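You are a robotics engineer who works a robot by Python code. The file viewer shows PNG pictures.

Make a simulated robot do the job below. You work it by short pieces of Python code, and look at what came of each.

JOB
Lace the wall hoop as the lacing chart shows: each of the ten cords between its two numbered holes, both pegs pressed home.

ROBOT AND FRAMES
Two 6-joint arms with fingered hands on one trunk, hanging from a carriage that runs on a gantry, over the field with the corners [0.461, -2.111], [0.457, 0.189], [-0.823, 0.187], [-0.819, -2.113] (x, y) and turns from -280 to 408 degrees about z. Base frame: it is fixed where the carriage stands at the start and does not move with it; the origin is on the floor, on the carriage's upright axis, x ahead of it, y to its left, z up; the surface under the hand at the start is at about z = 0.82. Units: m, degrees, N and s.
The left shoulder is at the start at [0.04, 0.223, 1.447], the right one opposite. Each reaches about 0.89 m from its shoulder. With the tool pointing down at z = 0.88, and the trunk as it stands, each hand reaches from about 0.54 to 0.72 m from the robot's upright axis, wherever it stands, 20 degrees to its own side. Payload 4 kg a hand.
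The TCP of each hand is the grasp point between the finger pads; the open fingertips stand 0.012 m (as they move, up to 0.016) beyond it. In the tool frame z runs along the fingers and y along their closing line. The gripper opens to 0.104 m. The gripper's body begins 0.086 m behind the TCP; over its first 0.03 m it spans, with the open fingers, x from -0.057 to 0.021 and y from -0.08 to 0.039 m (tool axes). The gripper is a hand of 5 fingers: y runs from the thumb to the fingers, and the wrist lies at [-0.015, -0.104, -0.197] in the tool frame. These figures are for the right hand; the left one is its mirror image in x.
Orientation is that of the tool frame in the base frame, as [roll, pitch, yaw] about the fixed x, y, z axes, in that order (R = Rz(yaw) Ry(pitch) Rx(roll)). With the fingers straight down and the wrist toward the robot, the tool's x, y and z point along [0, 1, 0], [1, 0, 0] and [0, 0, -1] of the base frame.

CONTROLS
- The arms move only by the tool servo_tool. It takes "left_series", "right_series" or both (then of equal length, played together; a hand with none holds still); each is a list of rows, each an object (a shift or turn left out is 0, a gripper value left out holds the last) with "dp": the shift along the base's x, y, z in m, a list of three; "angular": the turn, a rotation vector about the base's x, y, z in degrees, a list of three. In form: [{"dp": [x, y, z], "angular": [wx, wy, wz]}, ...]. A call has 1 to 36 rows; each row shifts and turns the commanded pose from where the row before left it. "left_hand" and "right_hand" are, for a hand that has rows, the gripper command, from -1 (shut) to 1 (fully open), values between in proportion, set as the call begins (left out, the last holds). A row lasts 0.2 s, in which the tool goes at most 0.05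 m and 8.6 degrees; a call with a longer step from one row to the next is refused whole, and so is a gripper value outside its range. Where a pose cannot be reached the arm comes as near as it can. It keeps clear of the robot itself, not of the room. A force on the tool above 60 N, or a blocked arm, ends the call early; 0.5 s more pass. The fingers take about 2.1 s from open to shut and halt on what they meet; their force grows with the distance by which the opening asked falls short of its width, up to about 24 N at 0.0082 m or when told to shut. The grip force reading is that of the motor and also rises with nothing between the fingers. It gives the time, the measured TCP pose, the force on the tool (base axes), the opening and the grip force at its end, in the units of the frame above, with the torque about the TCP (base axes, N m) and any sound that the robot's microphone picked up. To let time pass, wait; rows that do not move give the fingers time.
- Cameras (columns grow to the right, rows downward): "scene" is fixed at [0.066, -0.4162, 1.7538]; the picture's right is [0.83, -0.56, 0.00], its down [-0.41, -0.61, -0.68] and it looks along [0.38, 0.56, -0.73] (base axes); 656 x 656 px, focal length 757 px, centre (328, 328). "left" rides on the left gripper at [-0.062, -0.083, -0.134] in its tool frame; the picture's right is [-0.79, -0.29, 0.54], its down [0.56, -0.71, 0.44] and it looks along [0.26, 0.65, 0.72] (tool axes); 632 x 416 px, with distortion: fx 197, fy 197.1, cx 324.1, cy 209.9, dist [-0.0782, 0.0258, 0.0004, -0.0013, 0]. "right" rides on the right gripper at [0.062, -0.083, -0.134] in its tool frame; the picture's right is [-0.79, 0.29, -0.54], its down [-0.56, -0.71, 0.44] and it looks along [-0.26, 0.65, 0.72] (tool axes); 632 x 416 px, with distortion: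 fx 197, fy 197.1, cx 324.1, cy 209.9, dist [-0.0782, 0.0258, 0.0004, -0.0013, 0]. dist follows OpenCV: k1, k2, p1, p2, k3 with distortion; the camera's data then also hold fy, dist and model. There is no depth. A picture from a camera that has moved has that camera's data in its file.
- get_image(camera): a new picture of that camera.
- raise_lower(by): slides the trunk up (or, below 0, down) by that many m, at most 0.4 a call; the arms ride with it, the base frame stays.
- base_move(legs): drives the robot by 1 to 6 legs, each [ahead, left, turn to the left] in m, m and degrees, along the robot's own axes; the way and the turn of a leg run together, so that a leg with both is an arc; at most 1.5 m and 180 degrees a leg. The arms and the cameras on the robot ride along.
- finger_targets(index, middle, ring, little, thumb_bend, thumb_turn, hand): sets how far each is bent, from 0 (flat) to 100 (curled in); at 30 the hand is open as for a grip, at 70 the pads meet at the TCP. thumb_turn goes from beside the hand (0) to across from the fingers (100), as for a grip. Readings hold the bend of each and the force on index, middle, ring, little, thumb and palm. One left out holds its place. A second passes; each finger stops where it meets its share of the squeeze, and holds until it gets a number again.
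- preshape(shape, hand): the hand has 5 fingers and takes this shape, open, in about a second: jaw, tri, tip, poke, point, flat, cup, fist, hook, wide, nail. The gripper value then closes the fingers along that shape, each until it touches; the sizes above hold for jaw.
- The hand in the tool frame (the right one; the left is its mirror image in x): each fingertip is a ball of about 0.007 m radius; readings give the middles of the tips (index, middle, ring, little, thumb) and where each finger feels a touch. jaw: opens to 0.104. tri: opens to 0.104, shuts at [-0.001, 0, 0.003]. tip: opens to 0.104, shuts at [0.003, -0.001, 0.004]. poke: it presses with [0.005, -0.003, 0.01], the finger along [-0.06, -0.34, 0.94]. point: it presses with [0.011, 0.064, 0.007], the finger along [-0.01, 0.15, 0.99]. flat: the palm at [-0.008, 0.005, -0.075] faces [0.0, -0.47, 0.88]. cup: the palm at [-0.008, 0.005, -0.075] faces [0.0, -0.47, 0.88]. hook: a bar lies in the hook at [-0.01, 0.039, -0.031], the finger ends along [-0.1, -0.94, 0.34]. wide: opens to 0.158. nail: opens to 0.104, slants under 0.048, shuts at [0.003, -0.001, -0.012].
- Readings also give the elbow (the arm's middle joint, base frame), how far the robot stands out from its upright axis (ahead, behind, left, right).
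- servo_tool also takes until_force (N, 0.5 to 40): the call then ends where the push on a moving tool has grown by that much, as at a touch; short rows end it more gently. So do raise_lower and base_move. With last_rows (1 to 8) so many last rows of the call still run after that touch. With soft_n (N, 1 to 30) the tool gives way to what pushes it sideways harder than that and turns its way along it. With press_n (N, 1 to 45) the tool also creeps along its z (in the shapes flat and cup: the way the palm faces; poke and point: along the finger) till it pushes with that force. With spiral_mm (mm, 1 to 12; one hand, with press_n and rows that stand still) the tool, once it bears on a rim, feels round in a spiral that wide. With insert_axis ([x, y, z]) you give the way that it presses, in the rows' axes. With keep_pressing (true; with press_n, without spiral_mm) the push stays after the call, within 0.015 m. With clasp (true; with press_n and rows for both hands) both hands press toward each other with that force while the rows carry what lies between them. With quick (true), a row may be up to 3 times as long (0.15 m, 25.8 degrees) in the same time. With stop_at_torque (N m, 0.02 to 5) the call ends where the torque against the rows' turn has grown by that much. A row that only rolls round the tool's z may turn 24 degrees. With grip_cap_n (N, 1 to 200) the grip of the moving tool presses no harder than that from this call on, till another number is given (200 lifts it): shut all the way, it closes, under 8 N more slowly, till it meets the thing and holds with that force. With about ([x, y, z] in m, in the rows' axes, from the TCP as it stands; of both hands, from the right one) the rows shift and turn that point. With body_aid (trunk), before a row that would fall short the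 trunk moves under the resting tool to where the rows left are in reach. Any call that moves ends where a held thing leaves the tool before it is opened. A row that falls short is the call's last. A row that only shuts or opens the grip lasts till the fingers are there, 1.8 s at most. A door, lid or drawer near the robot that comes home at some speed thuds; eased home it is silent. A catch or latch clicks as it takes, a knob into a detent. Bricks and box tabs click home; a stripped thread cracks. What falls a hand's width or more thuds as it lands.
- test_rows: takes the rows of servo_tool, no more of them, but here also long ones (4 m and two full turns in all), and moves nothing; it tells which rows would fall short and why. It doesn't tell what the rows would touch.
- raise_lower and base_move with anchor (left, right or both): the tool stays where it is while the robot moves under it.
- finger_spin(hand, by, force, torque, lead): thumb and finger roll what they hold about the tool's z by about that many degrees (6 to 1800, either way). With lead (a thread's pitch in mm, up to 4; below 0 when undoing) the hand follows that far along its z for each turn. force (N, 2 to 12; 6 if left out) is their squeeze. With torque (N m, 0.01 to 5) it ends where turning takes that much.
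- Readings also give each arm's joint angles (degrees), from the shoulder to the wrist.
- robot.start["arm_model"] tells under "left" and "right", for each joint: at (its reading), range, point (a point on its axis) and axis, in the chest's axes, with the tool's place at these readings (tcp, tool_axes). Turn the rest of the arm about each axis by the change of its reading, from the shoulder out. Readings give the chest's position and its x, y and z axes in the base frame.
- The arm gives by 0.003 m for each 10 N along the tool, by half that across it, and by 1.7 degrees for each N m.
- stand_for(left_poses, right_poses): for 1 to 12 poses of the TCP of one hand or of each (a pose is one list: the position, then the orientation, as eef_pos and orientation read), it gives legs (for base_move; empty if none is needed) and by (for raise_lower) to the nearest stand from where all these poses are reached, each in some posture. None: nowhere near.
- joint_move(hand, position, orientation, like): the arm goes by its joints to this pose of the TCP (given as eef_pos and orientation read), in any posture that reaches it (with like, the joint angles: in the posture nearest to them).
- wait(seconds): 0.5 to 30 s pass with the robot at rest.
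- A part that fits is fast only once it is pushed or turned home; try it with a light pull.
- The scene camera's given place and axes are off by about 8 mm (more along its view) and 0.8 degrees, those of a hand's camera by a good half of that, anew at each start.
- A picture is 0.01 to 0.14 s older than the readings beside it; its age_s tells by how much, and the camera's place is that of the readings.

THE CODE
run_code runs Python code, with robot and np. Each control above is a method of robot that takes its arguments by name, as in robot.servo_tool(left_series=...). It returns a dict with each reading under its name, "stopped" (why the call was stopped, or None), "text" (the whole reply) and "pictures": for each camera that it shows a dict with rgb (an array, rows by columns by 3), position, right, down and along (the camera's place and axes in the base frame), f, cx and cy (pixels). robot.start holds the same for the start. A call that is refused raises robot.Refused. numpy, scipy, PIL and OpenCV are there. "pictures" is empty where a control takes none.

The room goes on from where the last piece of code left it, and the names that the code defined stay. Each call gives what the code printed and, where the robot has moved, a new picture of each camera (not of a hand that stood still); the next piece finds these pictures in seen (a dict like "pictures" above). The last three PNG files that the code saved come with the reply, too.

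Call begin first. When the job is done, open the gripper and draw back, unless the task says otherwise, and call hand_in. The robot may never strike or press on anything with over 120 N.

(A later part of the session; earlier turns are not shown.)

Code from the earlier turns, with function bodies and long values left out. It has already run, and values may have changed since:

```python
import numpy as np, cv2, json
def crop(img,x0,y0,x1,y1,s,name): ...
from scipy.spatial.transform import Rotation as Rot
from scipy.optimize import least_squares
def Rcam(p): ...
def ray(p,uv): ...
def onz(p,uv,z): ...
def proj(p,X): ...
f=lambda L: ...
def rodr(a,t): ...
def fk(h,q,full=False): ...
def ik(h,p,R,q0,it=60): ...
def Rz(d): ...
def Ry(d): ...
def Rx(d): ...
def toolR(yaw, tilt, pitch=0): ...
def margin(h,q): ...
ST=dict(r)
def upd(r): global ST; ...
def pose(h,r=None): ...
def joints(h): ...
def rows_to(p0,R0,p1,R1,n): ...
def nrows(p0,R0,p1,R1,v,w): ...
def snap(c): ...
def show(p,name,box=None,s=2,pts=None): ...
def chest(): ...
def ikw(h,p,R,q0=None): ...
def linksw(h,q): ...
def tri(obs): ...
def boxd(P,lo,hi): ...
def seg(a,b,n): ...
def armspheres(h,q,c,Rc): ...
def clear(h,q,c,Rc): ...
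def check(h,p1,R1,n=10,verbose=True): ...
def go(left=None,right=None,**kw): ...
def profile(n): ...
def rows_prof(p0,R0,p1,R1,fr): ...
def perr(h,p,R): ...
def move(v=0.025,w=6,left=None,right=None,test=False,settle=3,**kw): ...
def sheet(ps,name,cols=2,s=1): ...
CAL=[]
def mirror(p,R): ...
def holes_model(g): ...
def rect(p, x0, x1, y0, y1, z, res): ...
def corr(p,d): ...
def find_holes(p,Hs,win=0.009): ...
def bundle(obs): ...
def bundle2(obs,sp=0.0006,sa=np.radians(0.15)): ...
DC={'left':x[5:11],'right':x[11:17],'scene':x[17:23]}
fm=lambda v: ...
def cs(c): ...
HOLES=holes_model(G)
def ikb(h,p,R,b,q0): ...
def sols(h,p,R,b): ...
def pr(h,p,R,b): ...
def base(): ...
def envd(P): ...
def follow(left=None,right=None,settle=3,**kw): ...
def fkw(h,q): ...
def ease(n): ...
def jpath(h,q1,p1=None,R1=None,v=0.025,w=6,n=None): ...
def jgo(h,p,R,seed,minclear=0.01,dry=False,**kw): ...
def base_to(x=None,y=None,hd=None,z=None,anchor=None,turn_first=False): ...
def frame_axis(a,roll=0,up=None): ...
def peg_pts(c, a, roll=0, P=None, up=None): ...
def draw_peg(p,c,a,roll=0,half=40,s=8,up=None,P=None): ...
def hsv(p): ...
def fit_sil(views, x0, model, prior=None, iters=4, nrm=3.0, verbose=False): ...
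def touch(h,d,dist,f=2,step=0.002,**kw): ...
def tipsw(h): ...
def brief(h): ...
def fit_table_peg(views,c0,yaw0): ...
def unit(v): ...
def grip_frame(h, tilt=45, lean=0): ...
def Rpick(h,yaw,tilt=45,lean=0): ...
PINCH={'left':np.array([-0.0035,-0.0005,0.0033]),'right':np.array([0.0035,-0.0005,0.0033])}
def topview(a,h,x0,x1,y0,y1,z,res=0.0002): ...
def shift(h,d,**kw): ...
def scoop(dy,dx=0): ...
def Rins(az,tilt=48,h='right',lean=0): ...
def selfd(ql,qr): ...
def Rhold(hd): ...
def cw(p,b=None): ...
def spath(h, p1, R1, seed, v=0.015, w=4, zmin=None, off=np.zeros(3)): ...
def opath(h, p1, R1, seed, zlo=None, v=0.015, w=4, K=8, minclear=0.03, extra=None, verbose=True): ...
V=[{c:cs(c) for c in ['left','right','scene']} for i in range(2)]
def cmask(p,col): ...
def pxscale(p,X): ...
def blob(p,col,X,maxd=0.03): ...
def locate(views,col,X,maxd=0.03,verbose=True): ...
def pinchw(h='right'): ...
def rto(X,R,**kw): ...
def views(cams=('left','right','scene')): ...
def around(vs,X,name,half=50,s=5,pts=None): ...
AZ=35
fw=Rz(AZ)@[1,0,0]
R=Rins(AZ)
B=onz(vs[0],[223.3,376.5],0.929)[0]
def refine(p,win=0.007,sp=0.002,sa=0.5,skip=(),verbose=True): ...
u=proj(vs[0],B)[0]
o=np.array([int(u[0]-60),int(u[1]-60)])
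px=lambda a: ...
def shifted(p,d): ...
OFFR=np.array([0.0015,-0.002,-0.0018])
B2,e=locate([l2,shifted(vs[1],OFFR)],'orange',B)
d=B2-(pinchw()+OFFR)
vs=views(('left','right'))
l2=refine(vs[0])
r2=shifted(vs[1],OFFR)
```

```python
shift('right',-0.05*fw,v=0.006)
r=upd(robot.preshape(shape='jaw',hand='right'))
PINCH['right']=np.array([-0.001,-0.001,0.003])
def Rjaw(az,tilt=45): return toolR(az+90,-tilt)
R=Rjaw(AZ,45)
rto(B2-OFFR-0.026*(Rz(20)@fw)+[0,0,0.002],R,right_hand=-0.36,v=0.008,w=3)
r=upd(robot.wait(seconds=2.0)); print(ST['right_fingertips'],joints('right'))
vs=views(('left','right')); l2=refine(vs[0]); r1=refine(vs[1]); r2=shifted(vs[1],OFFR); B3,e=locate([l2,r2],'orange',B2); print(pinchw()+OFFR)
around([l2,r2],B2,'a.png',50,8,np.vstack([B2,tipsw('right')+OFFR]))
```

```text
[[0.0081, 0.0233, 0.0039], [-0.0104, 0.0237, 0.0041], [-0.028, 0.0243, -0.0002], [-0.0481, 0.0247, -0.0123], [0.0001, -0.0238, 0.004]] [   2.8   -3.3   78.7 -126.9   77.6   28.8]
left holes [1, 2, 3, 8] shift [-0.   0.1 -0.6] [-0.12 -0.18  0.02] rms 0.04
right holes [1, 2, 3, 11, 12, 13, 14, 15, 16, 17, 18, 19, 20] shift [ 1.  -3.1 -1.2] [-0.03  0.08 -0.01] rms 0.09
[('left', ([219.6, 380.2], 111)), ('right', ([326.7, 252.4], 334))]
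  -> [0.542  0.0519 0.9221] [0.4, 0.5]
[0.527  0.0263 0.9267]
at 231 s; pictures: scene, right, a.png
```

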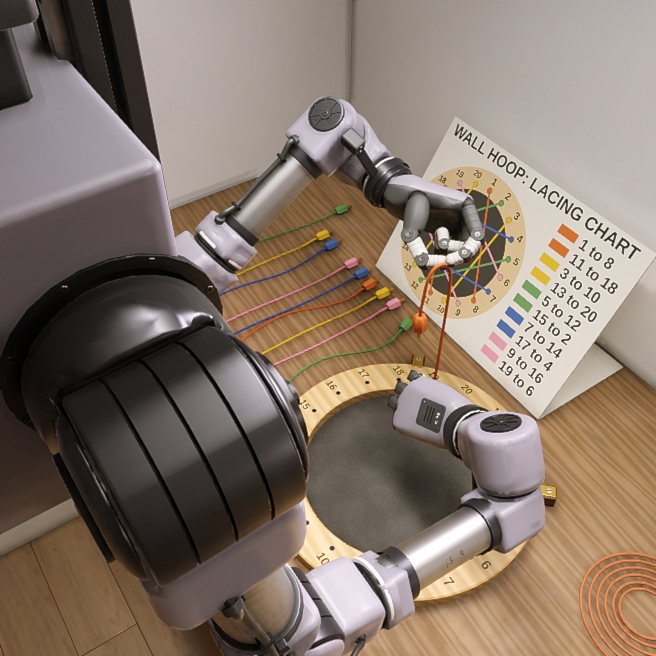

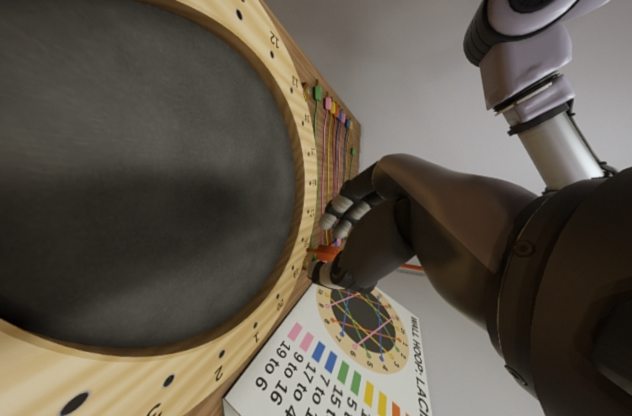

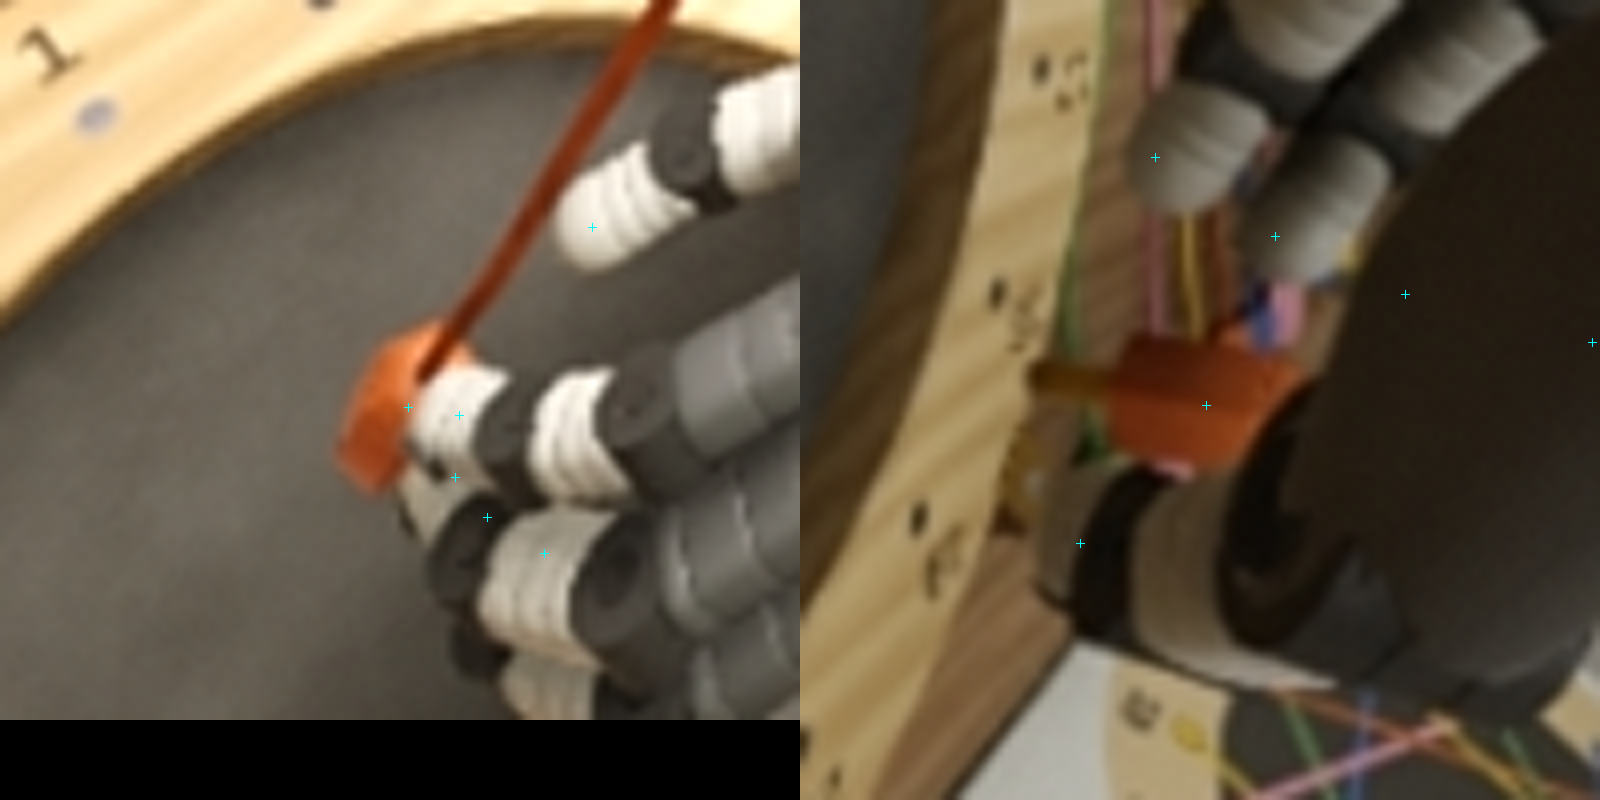

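```python
OFFR=r1['position']-vs[1]['position']
Bt=np.array([0.5410,0.0480,0.9262])
shift('right',Bt+[0,0,0.002]-(pinchw()+OFFR),v=0.005)
r=upd(robot.wait(seconds=1.0))
vs=views(('left','right')); l2=refine(vs[0]); r1=refine(vs[1]); OFFR=r1['position']-vs[1]['position']; print(pinchw()+OFFR,joints('right'))
around([l2,r1],Bt,'a.png',50,8,np.vstack([Bt,Bt+[0,0,0.05],Bt+[0,0,0.1],tipsw('right')+OFFR]))
```

```text
left holes [1, 2, 3, 5, 7, 8] shift [-0.1  0.3 -0.5] [-0.1  -0.17  0.  ] rms 0.68
right holes [1, 2, 12, 13, 14, 15, 16, 17, 18, 19, 20] shift [ 1.6 -3.4 -0.7] [-0.01  0.05  0.05] rms 0.09
[0.541  0.0487 0.9302] [   5.1   -6.2   75.7 -129.7   76.6   28.8]
at 234 s; pictures: scene, right, a.png
```

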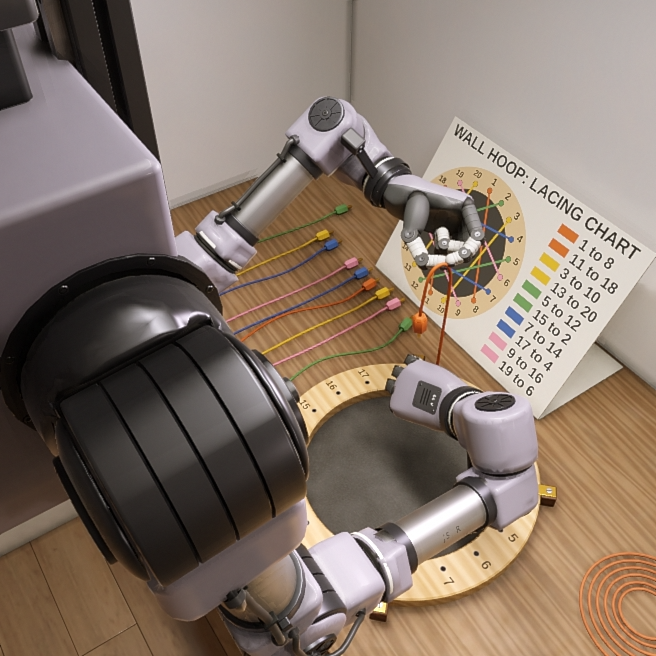

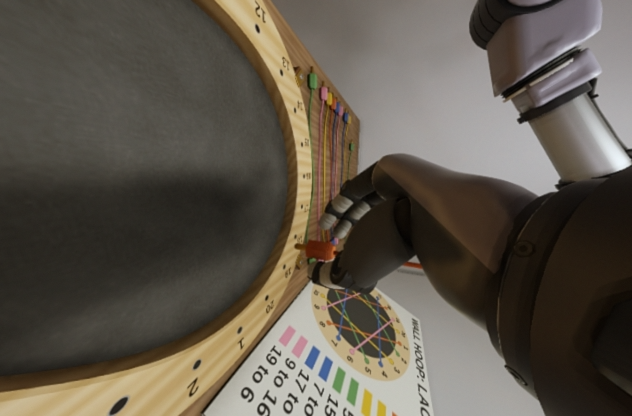

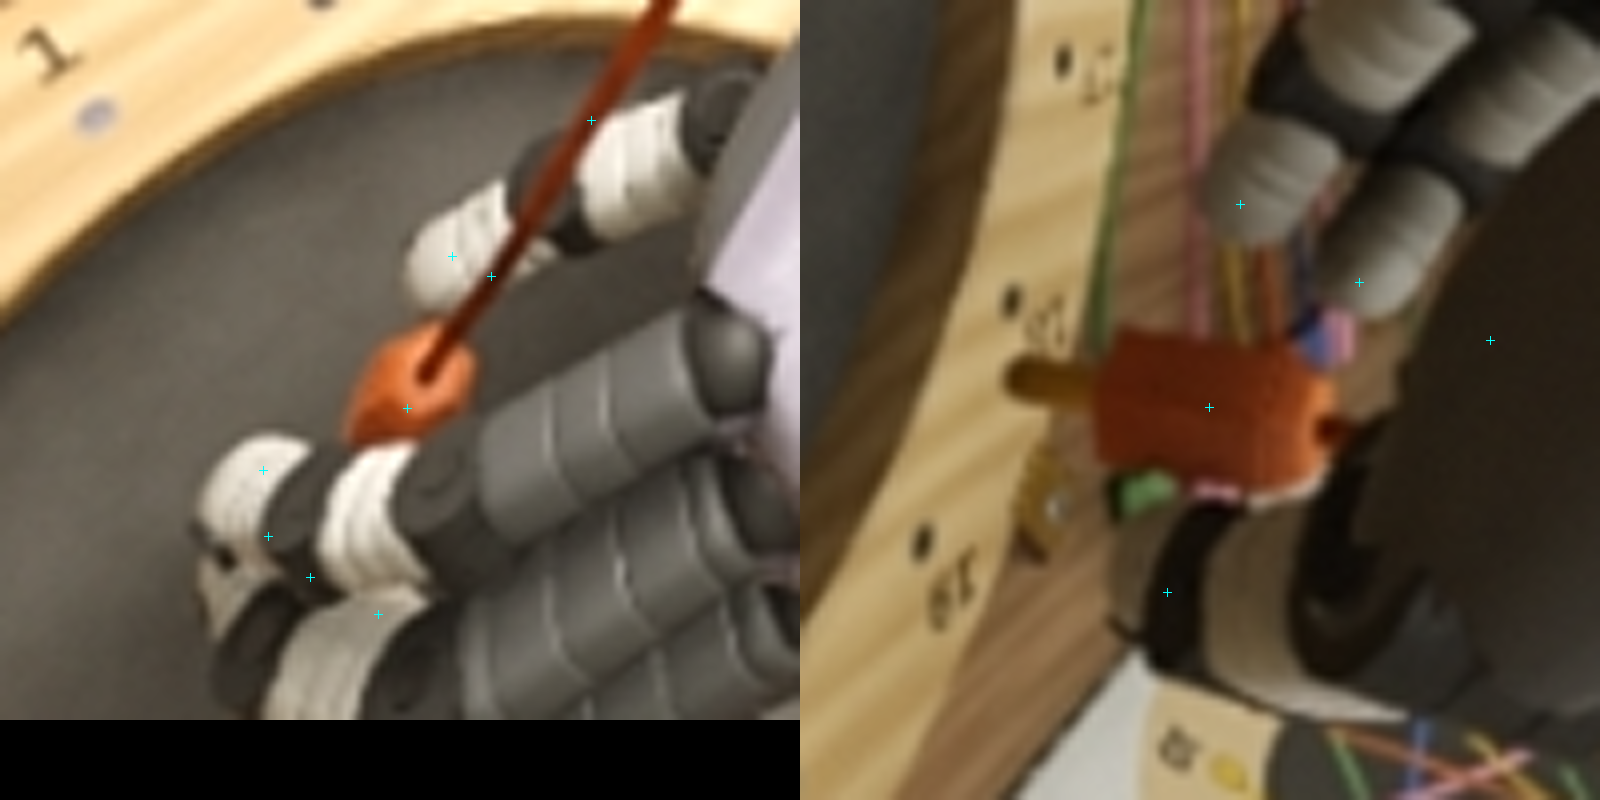

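```python
shift('right',[0,0,-0.0015])
r=upd(robot.servo_tool(right_series=[{}],right_hand=-1,grip_cap_n=14)); brief('right')
r=upd(robot.wait(seconds=1.0)); brief('right'); print(ST['right_fingertips'],ST['right_gripper_force'])
shift('left',[0,0,-0.02],v=0.005)
vs=views(('left','right')); l2=refine(vs[0]); r1=refine(vs[1]); OFFR=r1['position']-vs[1]['position']; print(pinchw()+OFFR)
around([l2,r1],Bt,'a.png',50,8,np.vstack([Bt,Bt+[0,0,-0.026]]))
```

```text
right p [0.5357, 0.0502, 0.9305] F [-0.4, -0.6, -0.1] mF [0.09, -0.33, -0.03] w 0.0107 ff [1.0, 0.9, 0.1, 0.0, 1.5, 0.0] ['right_touch: [[0.0034, 0.0051, 0.0054], [-0.0076, 0.0041, 0.0028], -, -, [-0.0009, -0.0114, 0.0033]]']
right p [0.5358, 0.0502, 0.9305] F [0.6, -0.8, -0.6] mF [-0.04, 0.13, 0.0] w 0.0036 ff [0.0, 5.9, 0.1, 0.0, 9.9, 0.1] ['right_touch: [-, [-0.0086, 0.0074, 0.0053], -, -, [0.0002, -0.0051, 0.0024]]']
[[0.0059, 0.0002, 0.0018], [-0.01, 0.0097, 0.0037], [-0.026, 0.0024, -0.0002], [-0.0442, 0.0029, -0.0124], [0.0012, -0.0083, 0.002]] 14.1
left holes [1, 2, 3, 5, 7, 8, 20] shift [-0.3  0.2 -0.5] [-0.02 -0.26 -0.01] rms 0.88
right holes [1, 2, 12, 13, 14, 15, 16, 17, 18, 19, 20] shift [ 1.3 -3.4 -0.9] [ 0.06  0.03 -0.13] rms 0.10
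[0.5398 0.0476 0.9282]
at 240 s; pictures: scene, right, left, a.png
```

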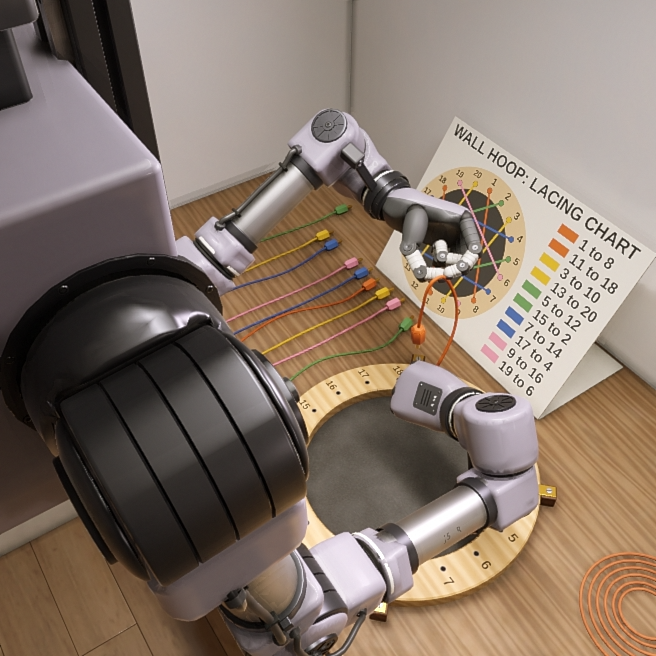

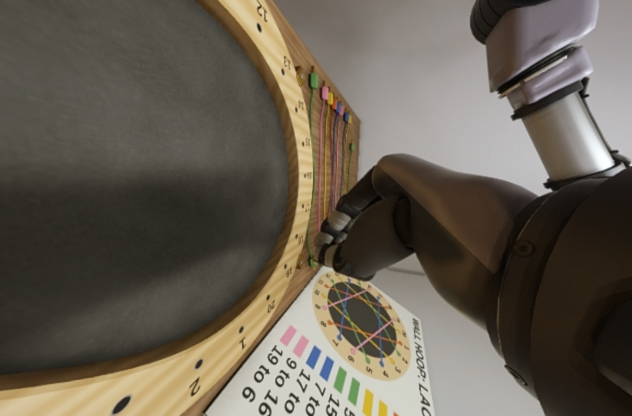

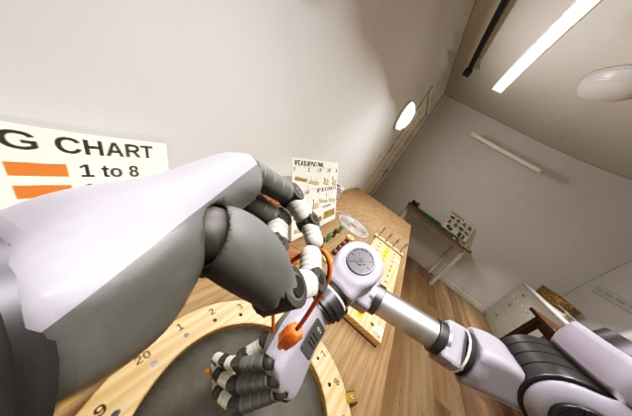

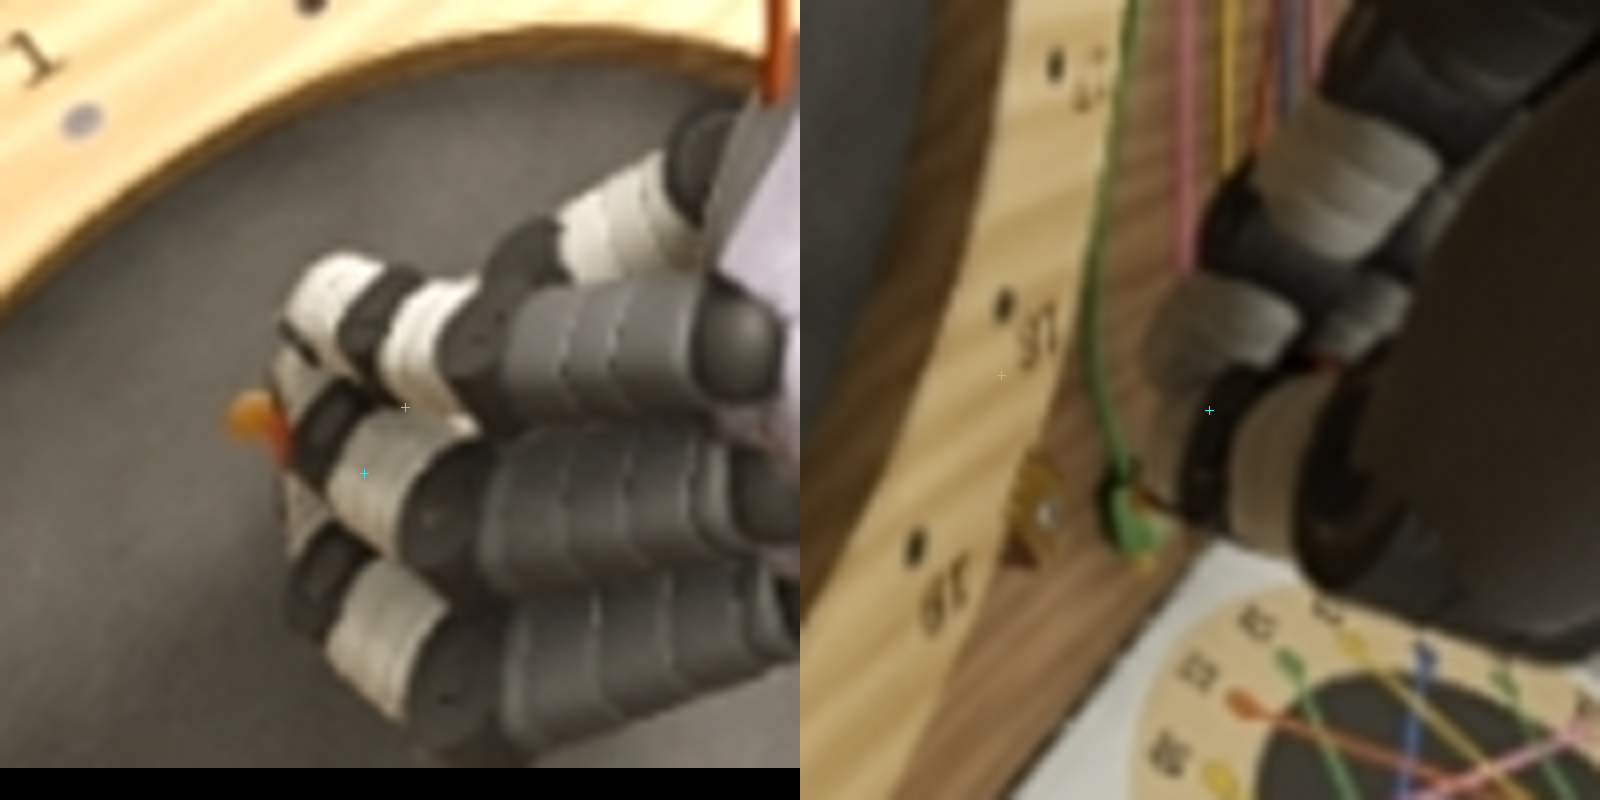

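```python
shift('left',[0,0,0.02],v=0.005)
r=upd(robot.servo_tool(right_series=[{}],right_hand=-0.3)); r=upd(robot.wait(seconds=1.0))
shift('right',-0.06*fw,v=0.008)
PINCH['right']=np.array([0.0035,-0.0005,0.0033])
R=Rins(AZ,45)
rto(Bt-OFFR-0.06*fw,R)
r=upd(robot.finger_targets(index=56,middle=95,ring=10,little=10,thumb_bend=56,thumb_turn=100,hand='right'))
r=upd(robot.wait(seconds=1.0)); print(ST['right_bend'],ST['right_fingertips'],ST['right_grip_width'],ST['right_shape'])
rto(Bt-OFFR-0.024*(Rz(20)@fw),R,v=0.008)
r=upd(robot.wait(seconds=1.0))
vs=views(('left','right')); l2=refine(vs[0]); r1=refine(vs[1]); OFFR=r1['position']-vs[1]['position']; B3,e=locate([l2,r1],'orange',Bt); print(pinchw()+OFFR)
around([l2,r1],Bt,'a.png',50,8,np.vstack([Bt,Bt+[0,0,0.05],Bt+[0,0,0.1],tipsw('right')+OFFR]))
```

```text
[56.0, 84.0, 16.0, 18.0, 53.0, 100.0] [[0.0085, 0.0241, 0.0042], [-0.0098, -0.0148, -0.0248], [-0.0335, 0.0786, -0.0104], [-0.0571, 0.0627, -0.0242], [0.0005, -0.0271, 0.003]] 0.0373 fingers
left holes [1, 2, 3, 5, 8] shift [-0.2  0.1 -0.5] [-0.13 -0.12 -0.04] rms 0.35
right holes [1, 2, 12, 13, 14, 15, 16, 17, 18, 19, 20] shift [ 0.  -1.1 -1.9] [-0.04  0.14 -0.05] rms 0.11
[('left', ([221.4, 375.5], 167)), ('right', ([328.9, 249.1], 409))]
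  -> [0.5429 0.0492 0.9278] [0.9, 1.1]
[0.5244 0.0311 0.9237]
at 255 s; pictures: scene, right, left, a.png
```

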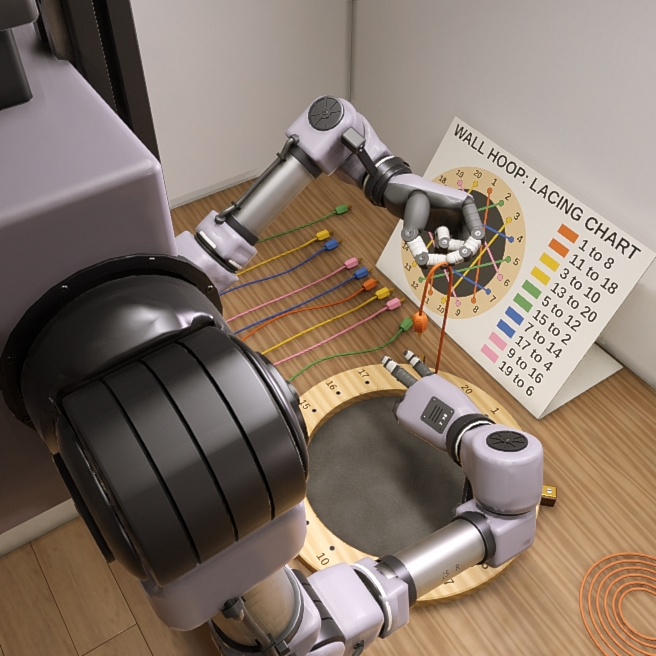

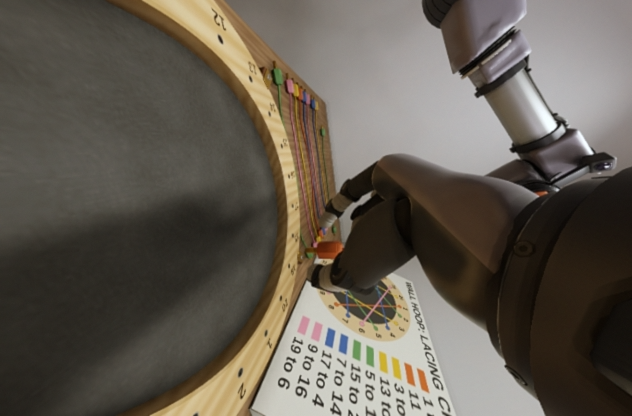

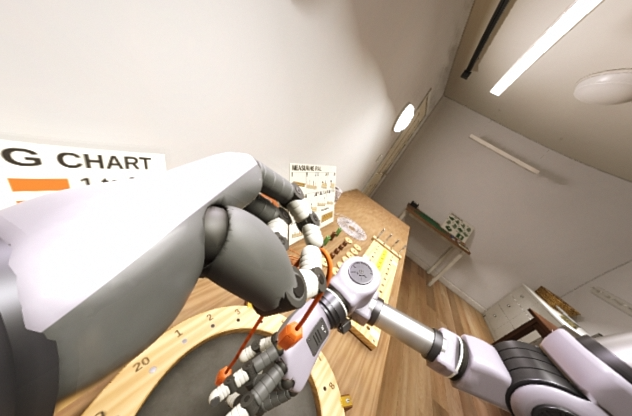

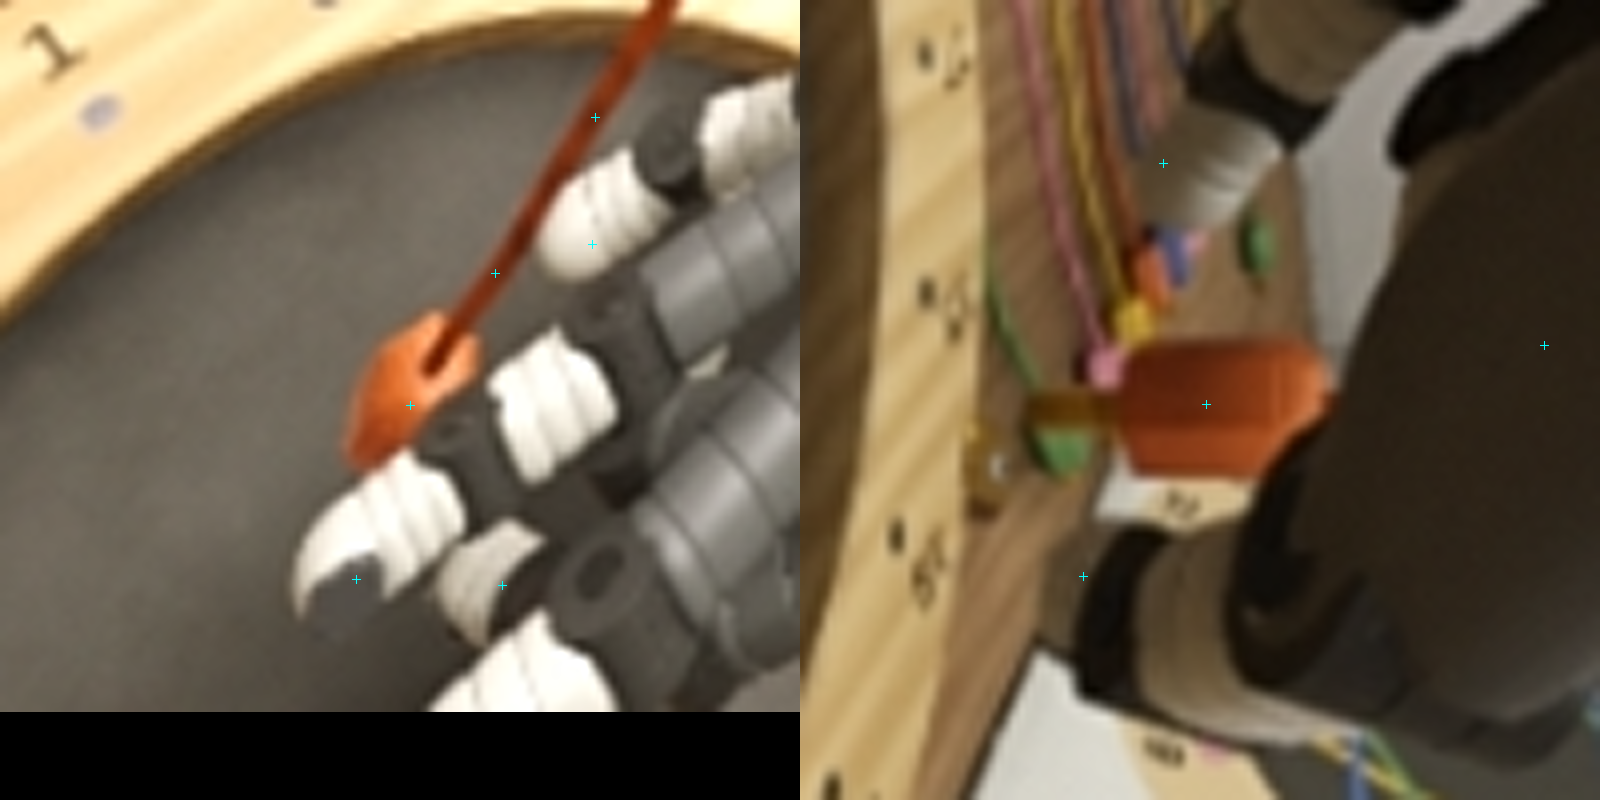

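```python
print(ST['right_bend'],ST['right_fingertips'],ST['right_finger forces'])
r=upd(robot.finger_targets(middle=100,hand='right')); r=upd(robot.wait(seconds=1.0))
print(ST['right_bend'],ST['right_fingertips'],ST['right_finger forces'])
r=upd(robot.finger_targets(index=58,thumb_bend=58,hand='right')); r=upd(robot.wait(seconds=1.0))
print(ST['right_bend'],ST['right_fingertips'],ST['right_finger forces'])
Bt=np.array([0.5415,0.0485,0.9265])
shift('right',Bt+[0,0,0.001]-(pinchw()+OFFR),v=0.005)
r=upd(robot.wait(seconds=1.0))
vs=views(('left','right')); l2=refine(vs[0]); r1=refine(vs[1]); OFFR=r1['position']-vs[1]['position']; B3,e=locate([l2,r1],'orange',Bt); print(pinchw()+OFFR,tipsw('right')[[0,4]]+OFFR)
around([l2,r1],Bt,'a.png',50,8,np.vstack([Bt,Bt+[0,0,0.05],Bt+[0,0,0.1],tipsw('right')+OFFR]))
```

```text
[56.0, 95.0, 10.0, 18.0, 52.0, 100.0] [[0.0085, 0.0241, 0.0042], [-0.0098, -0.0121, -0.0493], [-0.0341, 0.0856, -0.0129], [-0.0576, 0.0631, -0.0236], [0.0005, -0.0271, 0.003]] [0.0, 0.0, 0.0, 0.1, 0.1, 0.0]
[56.0, 100.0, 10.0, 18.0, 51.0, 100.0] [[0.0085, 0.0241, 0.0042], [-0.0095, -0.0069, -0.0577], [-0.0341, 0.0856, -0.0129], [-0.0576, 0.0631, -0.0236], [0.0005, -0.0271, 0.003]] [0.0, 0.0, 0.1, 0.0, 0.0, 0.0]
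[57.0, 100.0, 10.0, 17.0, 51.0, 100.0] [[0.0079, 0.024, 0.0037], [-0.0095, -0.0069, -0.0577], [-0.0341, 0.0856, -0.0129], [-0.0565, 0.0645, -0.0245], [-0.0001, -0.0249, 0.0028]] [0.1, 0.0, 0.0, 0.1, 0.0, 0.0]
OFF right [ 0.0033 -0.0008 -0.001 ] [0. 0. 0.] []
left holes [1, 2, 3, 5, 6, 7, 8] shift [-0.3  0.  -0.7] [-0.12 -0.13 -0.05] rms 1.11
right holes [1, 2, 13, 14, 15, 16, 17, 18, 19, 20] shift [ 0.9 -3.3 -1.7] [-0.08  0.11 -0.05] rms 0.10
[('left', None), ('right', ([320.4, 240.2], 419))]
[0.5457 0.0454 0.9266] [[0.5318 0.0661 0.9278]
 [0.5588 0.0246 0.925 ]]
at 263 s; pictures: scene, right, a.png
```

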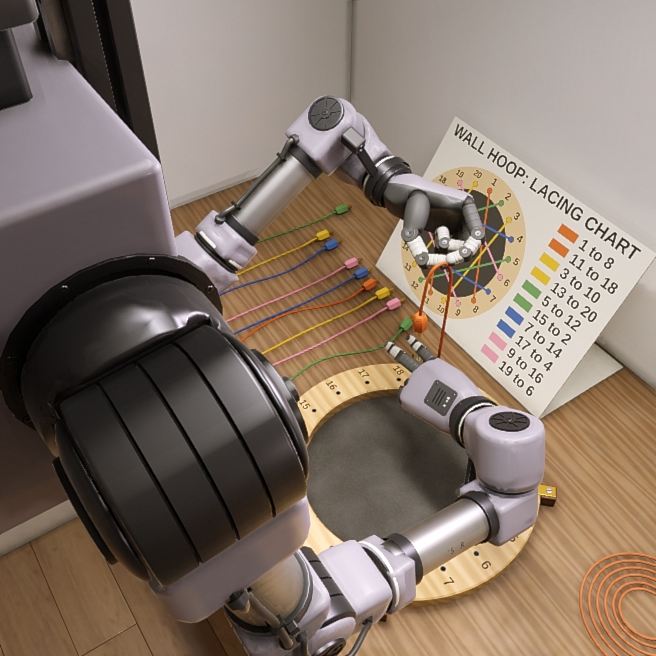

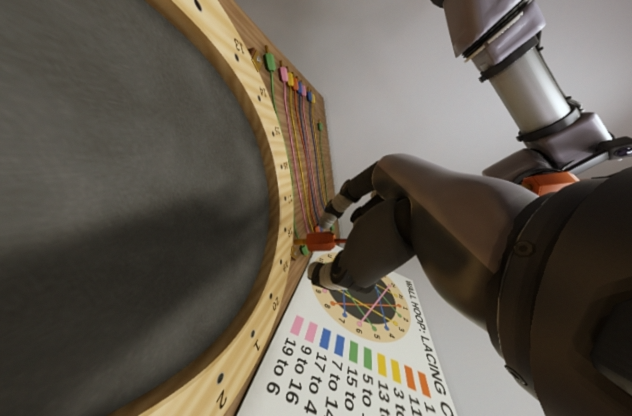

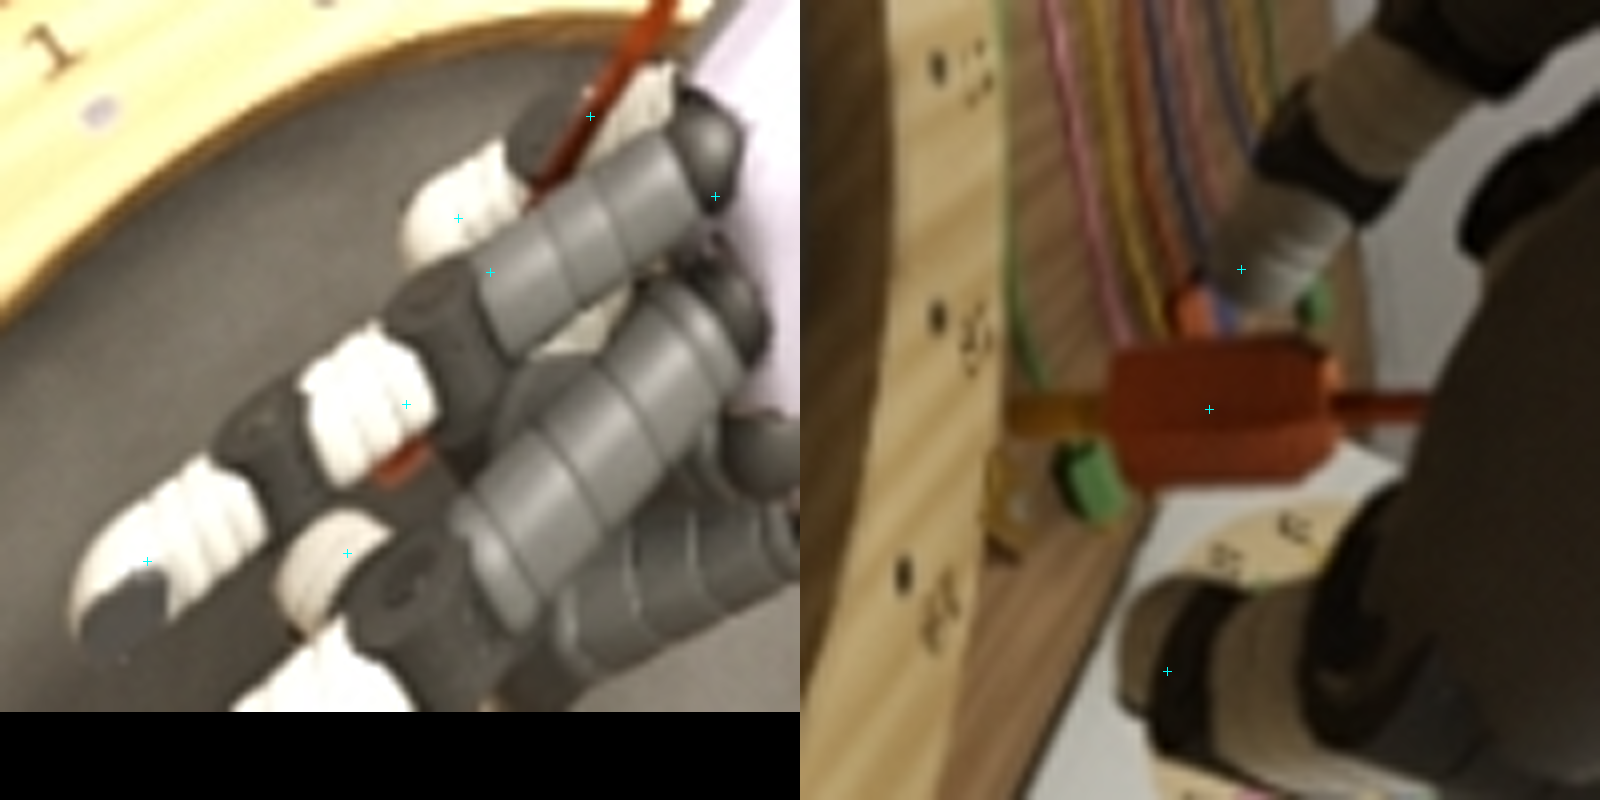

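```python
def rtrue(verbose=False,skip=()):
    global OFFR
    p=cs('right'); q=refine(p,verbose=verbose,skip=skip)
    if q is p: q=shifted(p,OFFR)
    else: OFFR=q['position']-p['position']
    # tool pose from the refined camera
    Rt=Rcam(q)@MOUNT['R'].T; t=q['position']-Rt@MOUNT['p']
    return q,t,Rt
Ms=[(p['tcp'][1].T@(corr(p,DC['right'])['position']-p['tcp'][0]),p['tcp'][1].T@Rcam(corr(p,DC['right']))) for p in CAL if p['cam']=='right']
MOUNT={'p':np.mean([m[0] for m in Ms],0),'R':Rot.from_matrix([m[1] for m in Ms]).mean().as_matrix()}; print(MOUNT)
def nudge(h,d,settle=3,**kw): return upd(robot.servo_tool(**{h+'_series':[{'dp':[float(a) for a in np.array(d)/2]}]*2+[{}]*settle},**kw))
for i in range(3):
    q,t,Rt=rtrue(); e=Bt+[0,0,0.001]-(t+Rt@PINCH['right']); print((e*1000).round(1),(OFFR*1000).round(1))
    if np.linalg.norm(e)<0.0012: break
    nudge('right',e*0.8)
r=upd(robot.servo_tool(right_series=[{}],grip_cap_n=6)); print(ST['right_bend'],ST['right_shape'])
r=upd(robot.finger_targets(index=72,thumb_bend=72,hand='right')); brief('right'); print(ST['right_fingertips'],ST['right_gripper_force'])
a0=cs('right')
r=upd(robot.wait(seconds=1.5)); brief('right'); print(ST['right_fingertips'],ST['right_gripper_force'])
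vs=views(('left','right'))
around([vs[0],a0,vs[1]],Bt,'a.png',40,7)
```

```text
{'p': array([ 0.064 , -0.0891, -0.1388]), 'R': array([[-0.7922, -0.5536, -0.2569],
       [ 0.2901, -0.7119,  0.6396],
       [-0.537 ,  0.4321,  0.7245]])}
[-4.2  1.4 -0.9] [ 0.9 -3.3 -1.7]
[-1.5  0.9 -0. ] [ 0.3 -2.  -1.4]
[ 0.5 -0.3 -0.8] [-0.  -3.5 -1.1]
[57.0, 100.0, 10.0, 15.0, 51.0, 100.0] fingers
right p [0.5405, 0.0497, 0.9333] F [0.7, 0.7, 0.1] mF [-0.06, 0.26, -0.04] w 0.0139 ff [1.0, 0.1, 0.0, 0.0, 0.9, 0.0] ['right_touch: [[0.0075, 0.0141, 0.0031], -, -, -, [0.0016, -0.0027, 0.0019]]']
[[0.0071, 0.019, 0.0043], [-0.0095, -0.0069, -0.0577], [-0.0341, 0.0856, -0.0129], [-0.0568, 0.0585, -0.0207], [-0.0004, -0.0075, 0.0008]] 0.7
right p [0.5405, 0.0497, 0.9333] F [-0.5, 0.0, -0.1] mF [0.02, 0.11, 0.07] w 0.0124 ff [3.3, 0.0, 0.0, 0.1, 3.5, 0.1] ['right_touch: [[0.0066, 0.0165, 0.0041], -, -, -, [0.002, 0.0023, 0.0022]]']
[[0.0073, 0.0225, 0.0051], [-0.0095, -0.0069, -0.0577], [-0.0341, 0.0856, -0.0129], [-0.0555, 0.0546, -0.0174], [0.0006, -0.004, 0.0009]] 2.8
at 268 s; pictures: scene, right, a.png
```

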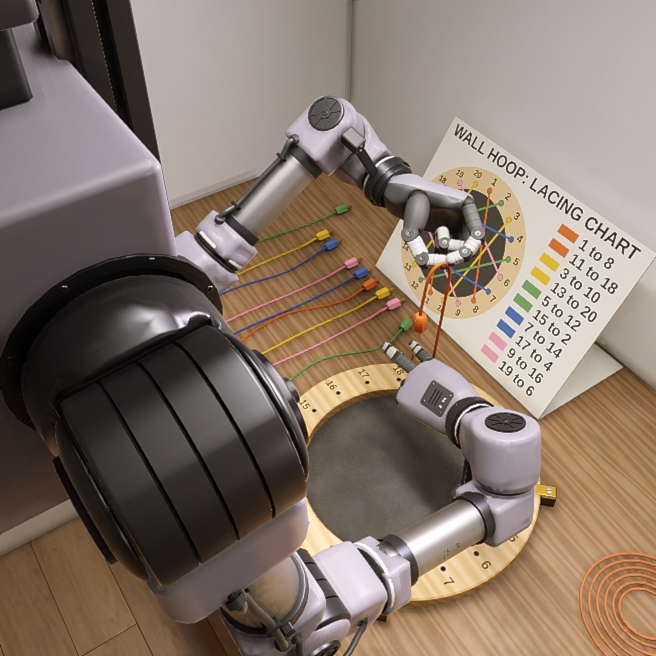

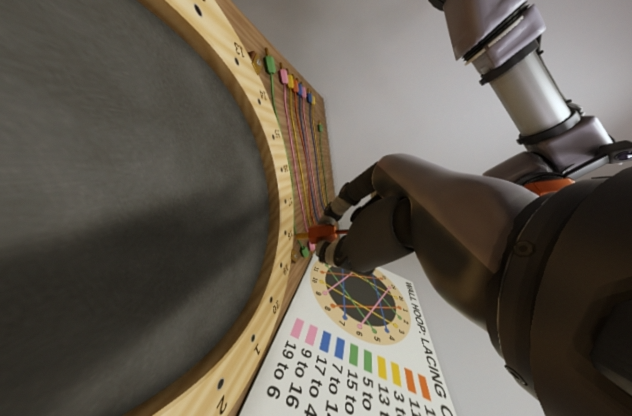

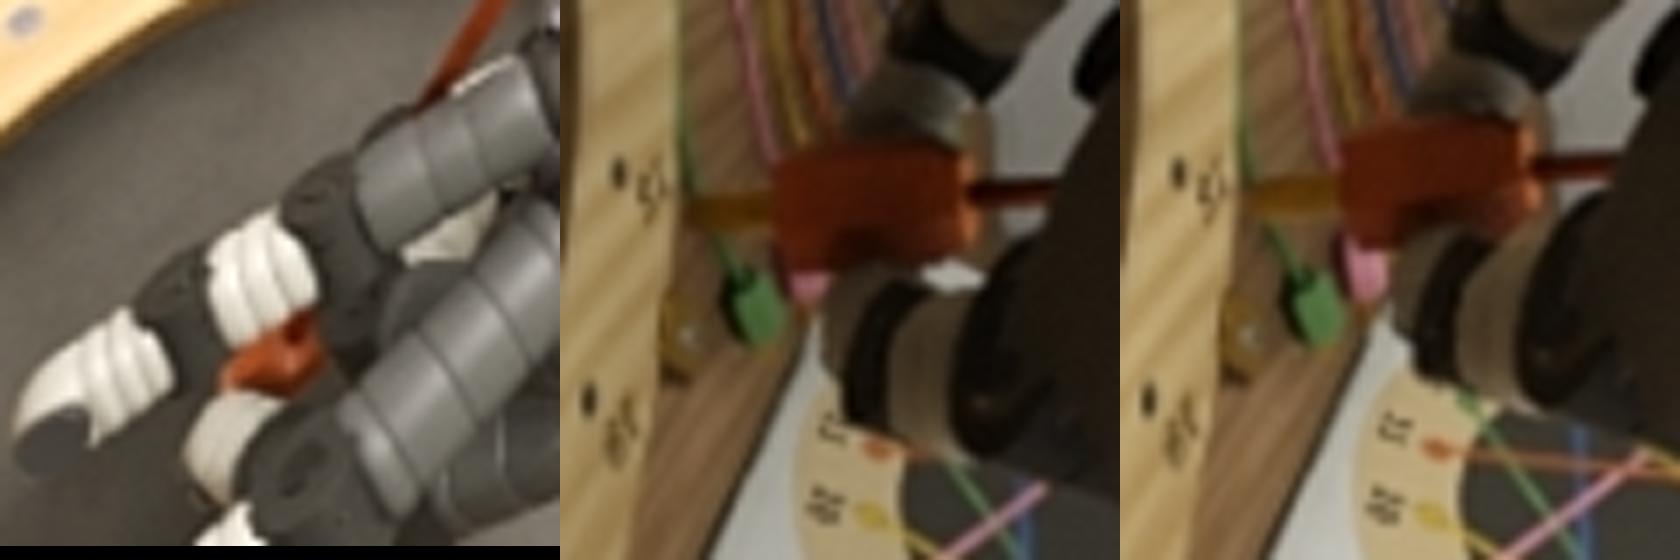

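```python
ims=[]
for cap in [14,24]:
    r=upd(robot.servo_tool(right_series=[{}],grip_cap_n=cap))
    r=upd(robot.finger_targets(index=72,thumb_bend=72,hand='right'))
    r=upd(robot.wait(seconds=1.5)); brief('right'); print(ST['right_fingertips'],ST['right_gripper_force'],ST['right_bend'])
    a=cs('right'); ims.append(show(a,None,(280,205,360,275),9))
sheet(ims,'a.png',2)
```

```text
right p [0.5405, 0.0497, 0.9333] F [-0.9, 0.4, -0.5] mF [0.2, 0.26, 0.27] w 0.0119 ff [3.6, 0.1, 0.1, 0.1, 3.7, 0.0] ['right_touch: [[0.0074, 0.0213, 0.0026], -, -, -, [0.0032, 0.0052, -0.0001]]']
[[0.0083, 0.0245, 0.006], [-0.0095, -0.0069, -0.0577], [-0.0341, 0.0856, -0.0129], [-0.0549, 0.0559, -0.019], [0.0009, -0.0006, -0.001]] 4.0 [54.0, 100.0, 10.0, 28.0, 72.0, 100.0]
right p [0.5405, 0.0497, 0.9333] F [0.7, 0.2, 0.0] mF [0.1, -0.07, 0.12] w 0.0113 ff [4.2, 0.0, 0.0, 0.0, 4.3, 0.0] ['right_touch: [[0.0061, 0.0165, 0.0049], -, -, -, [0.0025, 0.001, 0.0027]]']
[[0.0065, 0.0196, 0.0074], [-0.0095, -0.0069, -0.0577], [-0.0341, 0.0856, -0.0129], [-0.0554, 0.0633, -0.0236], [0.001, -0.0046, 0.0011]] 3.9 [57.0, 100.0, 10.0, 19.0, 71.0, 100.0]
at 275 s; pictures: scene, a.png
```

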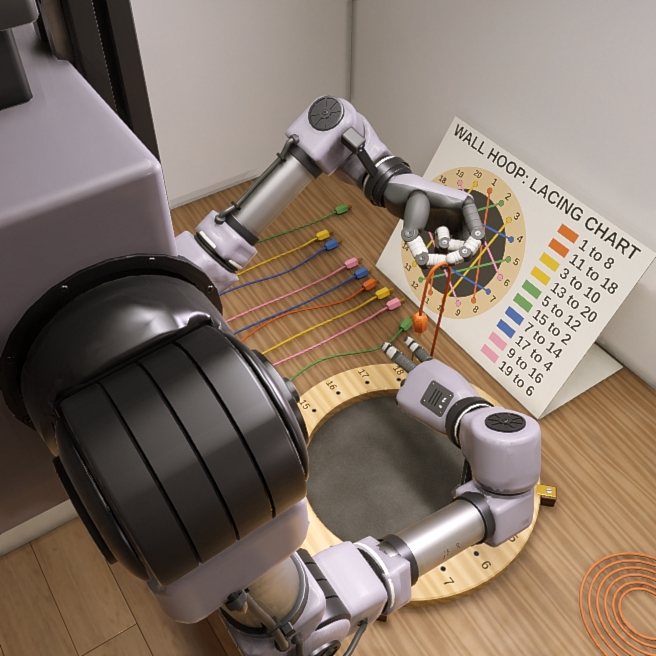

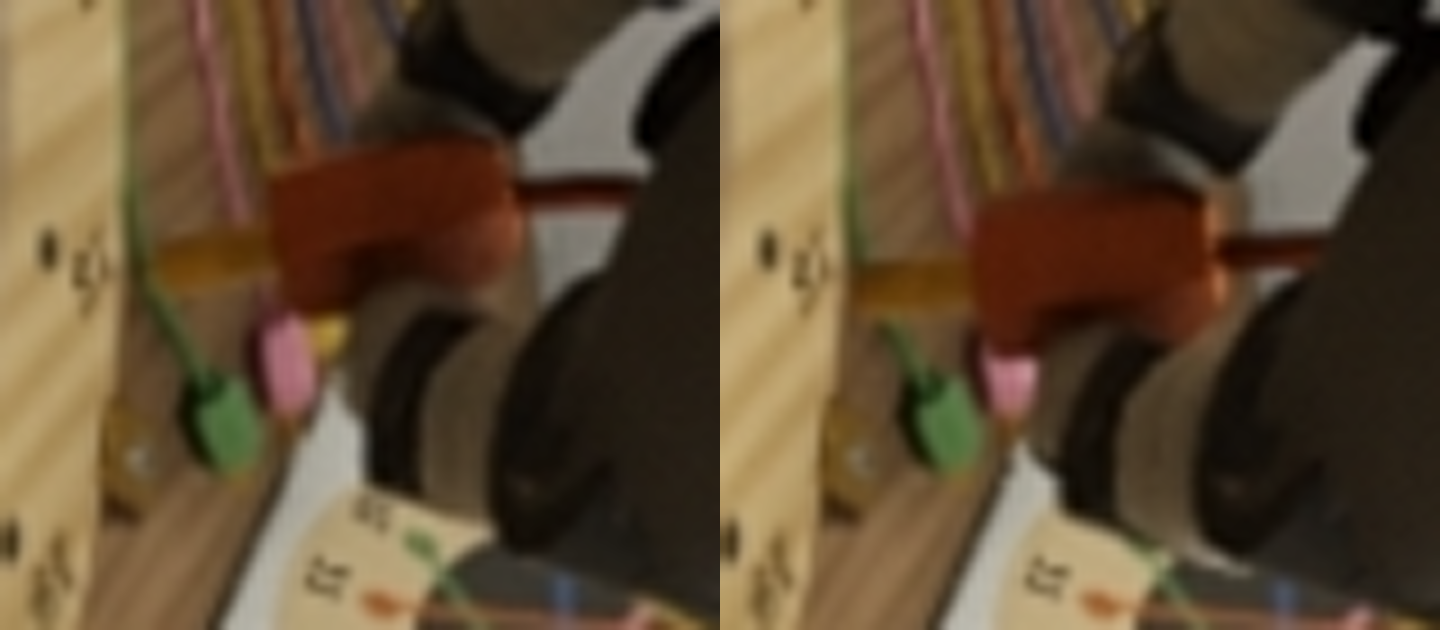

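```python
ims=[]
r=upd(robot.finger_targets(index=88,thumb_bend=80,hand='right'))
for i in range(3):
    r=upd(robot.wait(seconds=1.5)); brief('right'); print(ST['right_fingertips'],ST['right_gripper_force'],ST['right_bend'])
    a=cs('right'); ims.append(show(a,None,(280,205,360,275),7))
sheet(ims,'a.png',3)
```

```text
right p [0.5405, 0.0497, 0.9333] F [-0.4, -0.4, 0.3] mF [0.11, -0.01, 0.23] w 0.0095 ff [9.7, 0.0, 0.0, 0.0, 9.5, 0.1] ['right_touch: [[0.0081, 0.0205, 0.0036], -, -, -, [0.0059, 0.0047, 0.001]]']
[[0.0066, 0.0222, 0.0074], [-0.0104, -0.0068, -0.0587], [-0.0341, 0.0856, -0.0129], [-0.0584, 0.0682, -0.0284], [0.0049, -0.0005, -0.0001]] 9.7 [55.0, 100.0, 10.0, 9.0, 75.0, 100.0]
right p [0.5405, 0.0497, 0.9333] F [-0.3, -0.1, 0.2] mF [0.19, -0.04, 0.19] w 0.0095 ff [9.6, 0.1, 0.1, 0.1, 9.5, 0.1] ['right_touch: [[0.0077, 0.0204, 0.0047], -, -, -, [0.0056, 0.0046, 0.0011]]']
[[0.0066, 0.0222, 0.0074], [-0.0104, -0.0068, -0.0587], [-0.0341, 0.0856, -0.0129], [-0.0584, 0.0682, -0.0284], [0.0049, -0.0005, -0.0001]] 10.0 [55.0, 100.0, 10.0, 9.0, 75.0, 100.0]
right p [0.5405, 0.0497, 0.9333] F [-0.1, -0.1, -0.2] mF [-0.1, 0.0, 0.04] w 0.0095 ff [9.6, 0.0, 0.1, 0.0, 9.5, 0.1] ['right_touch: [[0.0079, 0.02, 0.0035], -, -, -, [0.0064, 0.0043, 0.0008]]']
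[[0.0066, 0.0222, 0.0074], [-0.0104, -0.0068, -0.0587], [-0.0341, 0.0856, -0.0129], [-0.0584, 0.0682, -0.0284], [0.0049, -0.0005, -0.0001]] 9.2 [55.0, 100.0, 10.0, 9.0, 75.0, 100.0]
at 280 s; pictures: scene, a.png
```

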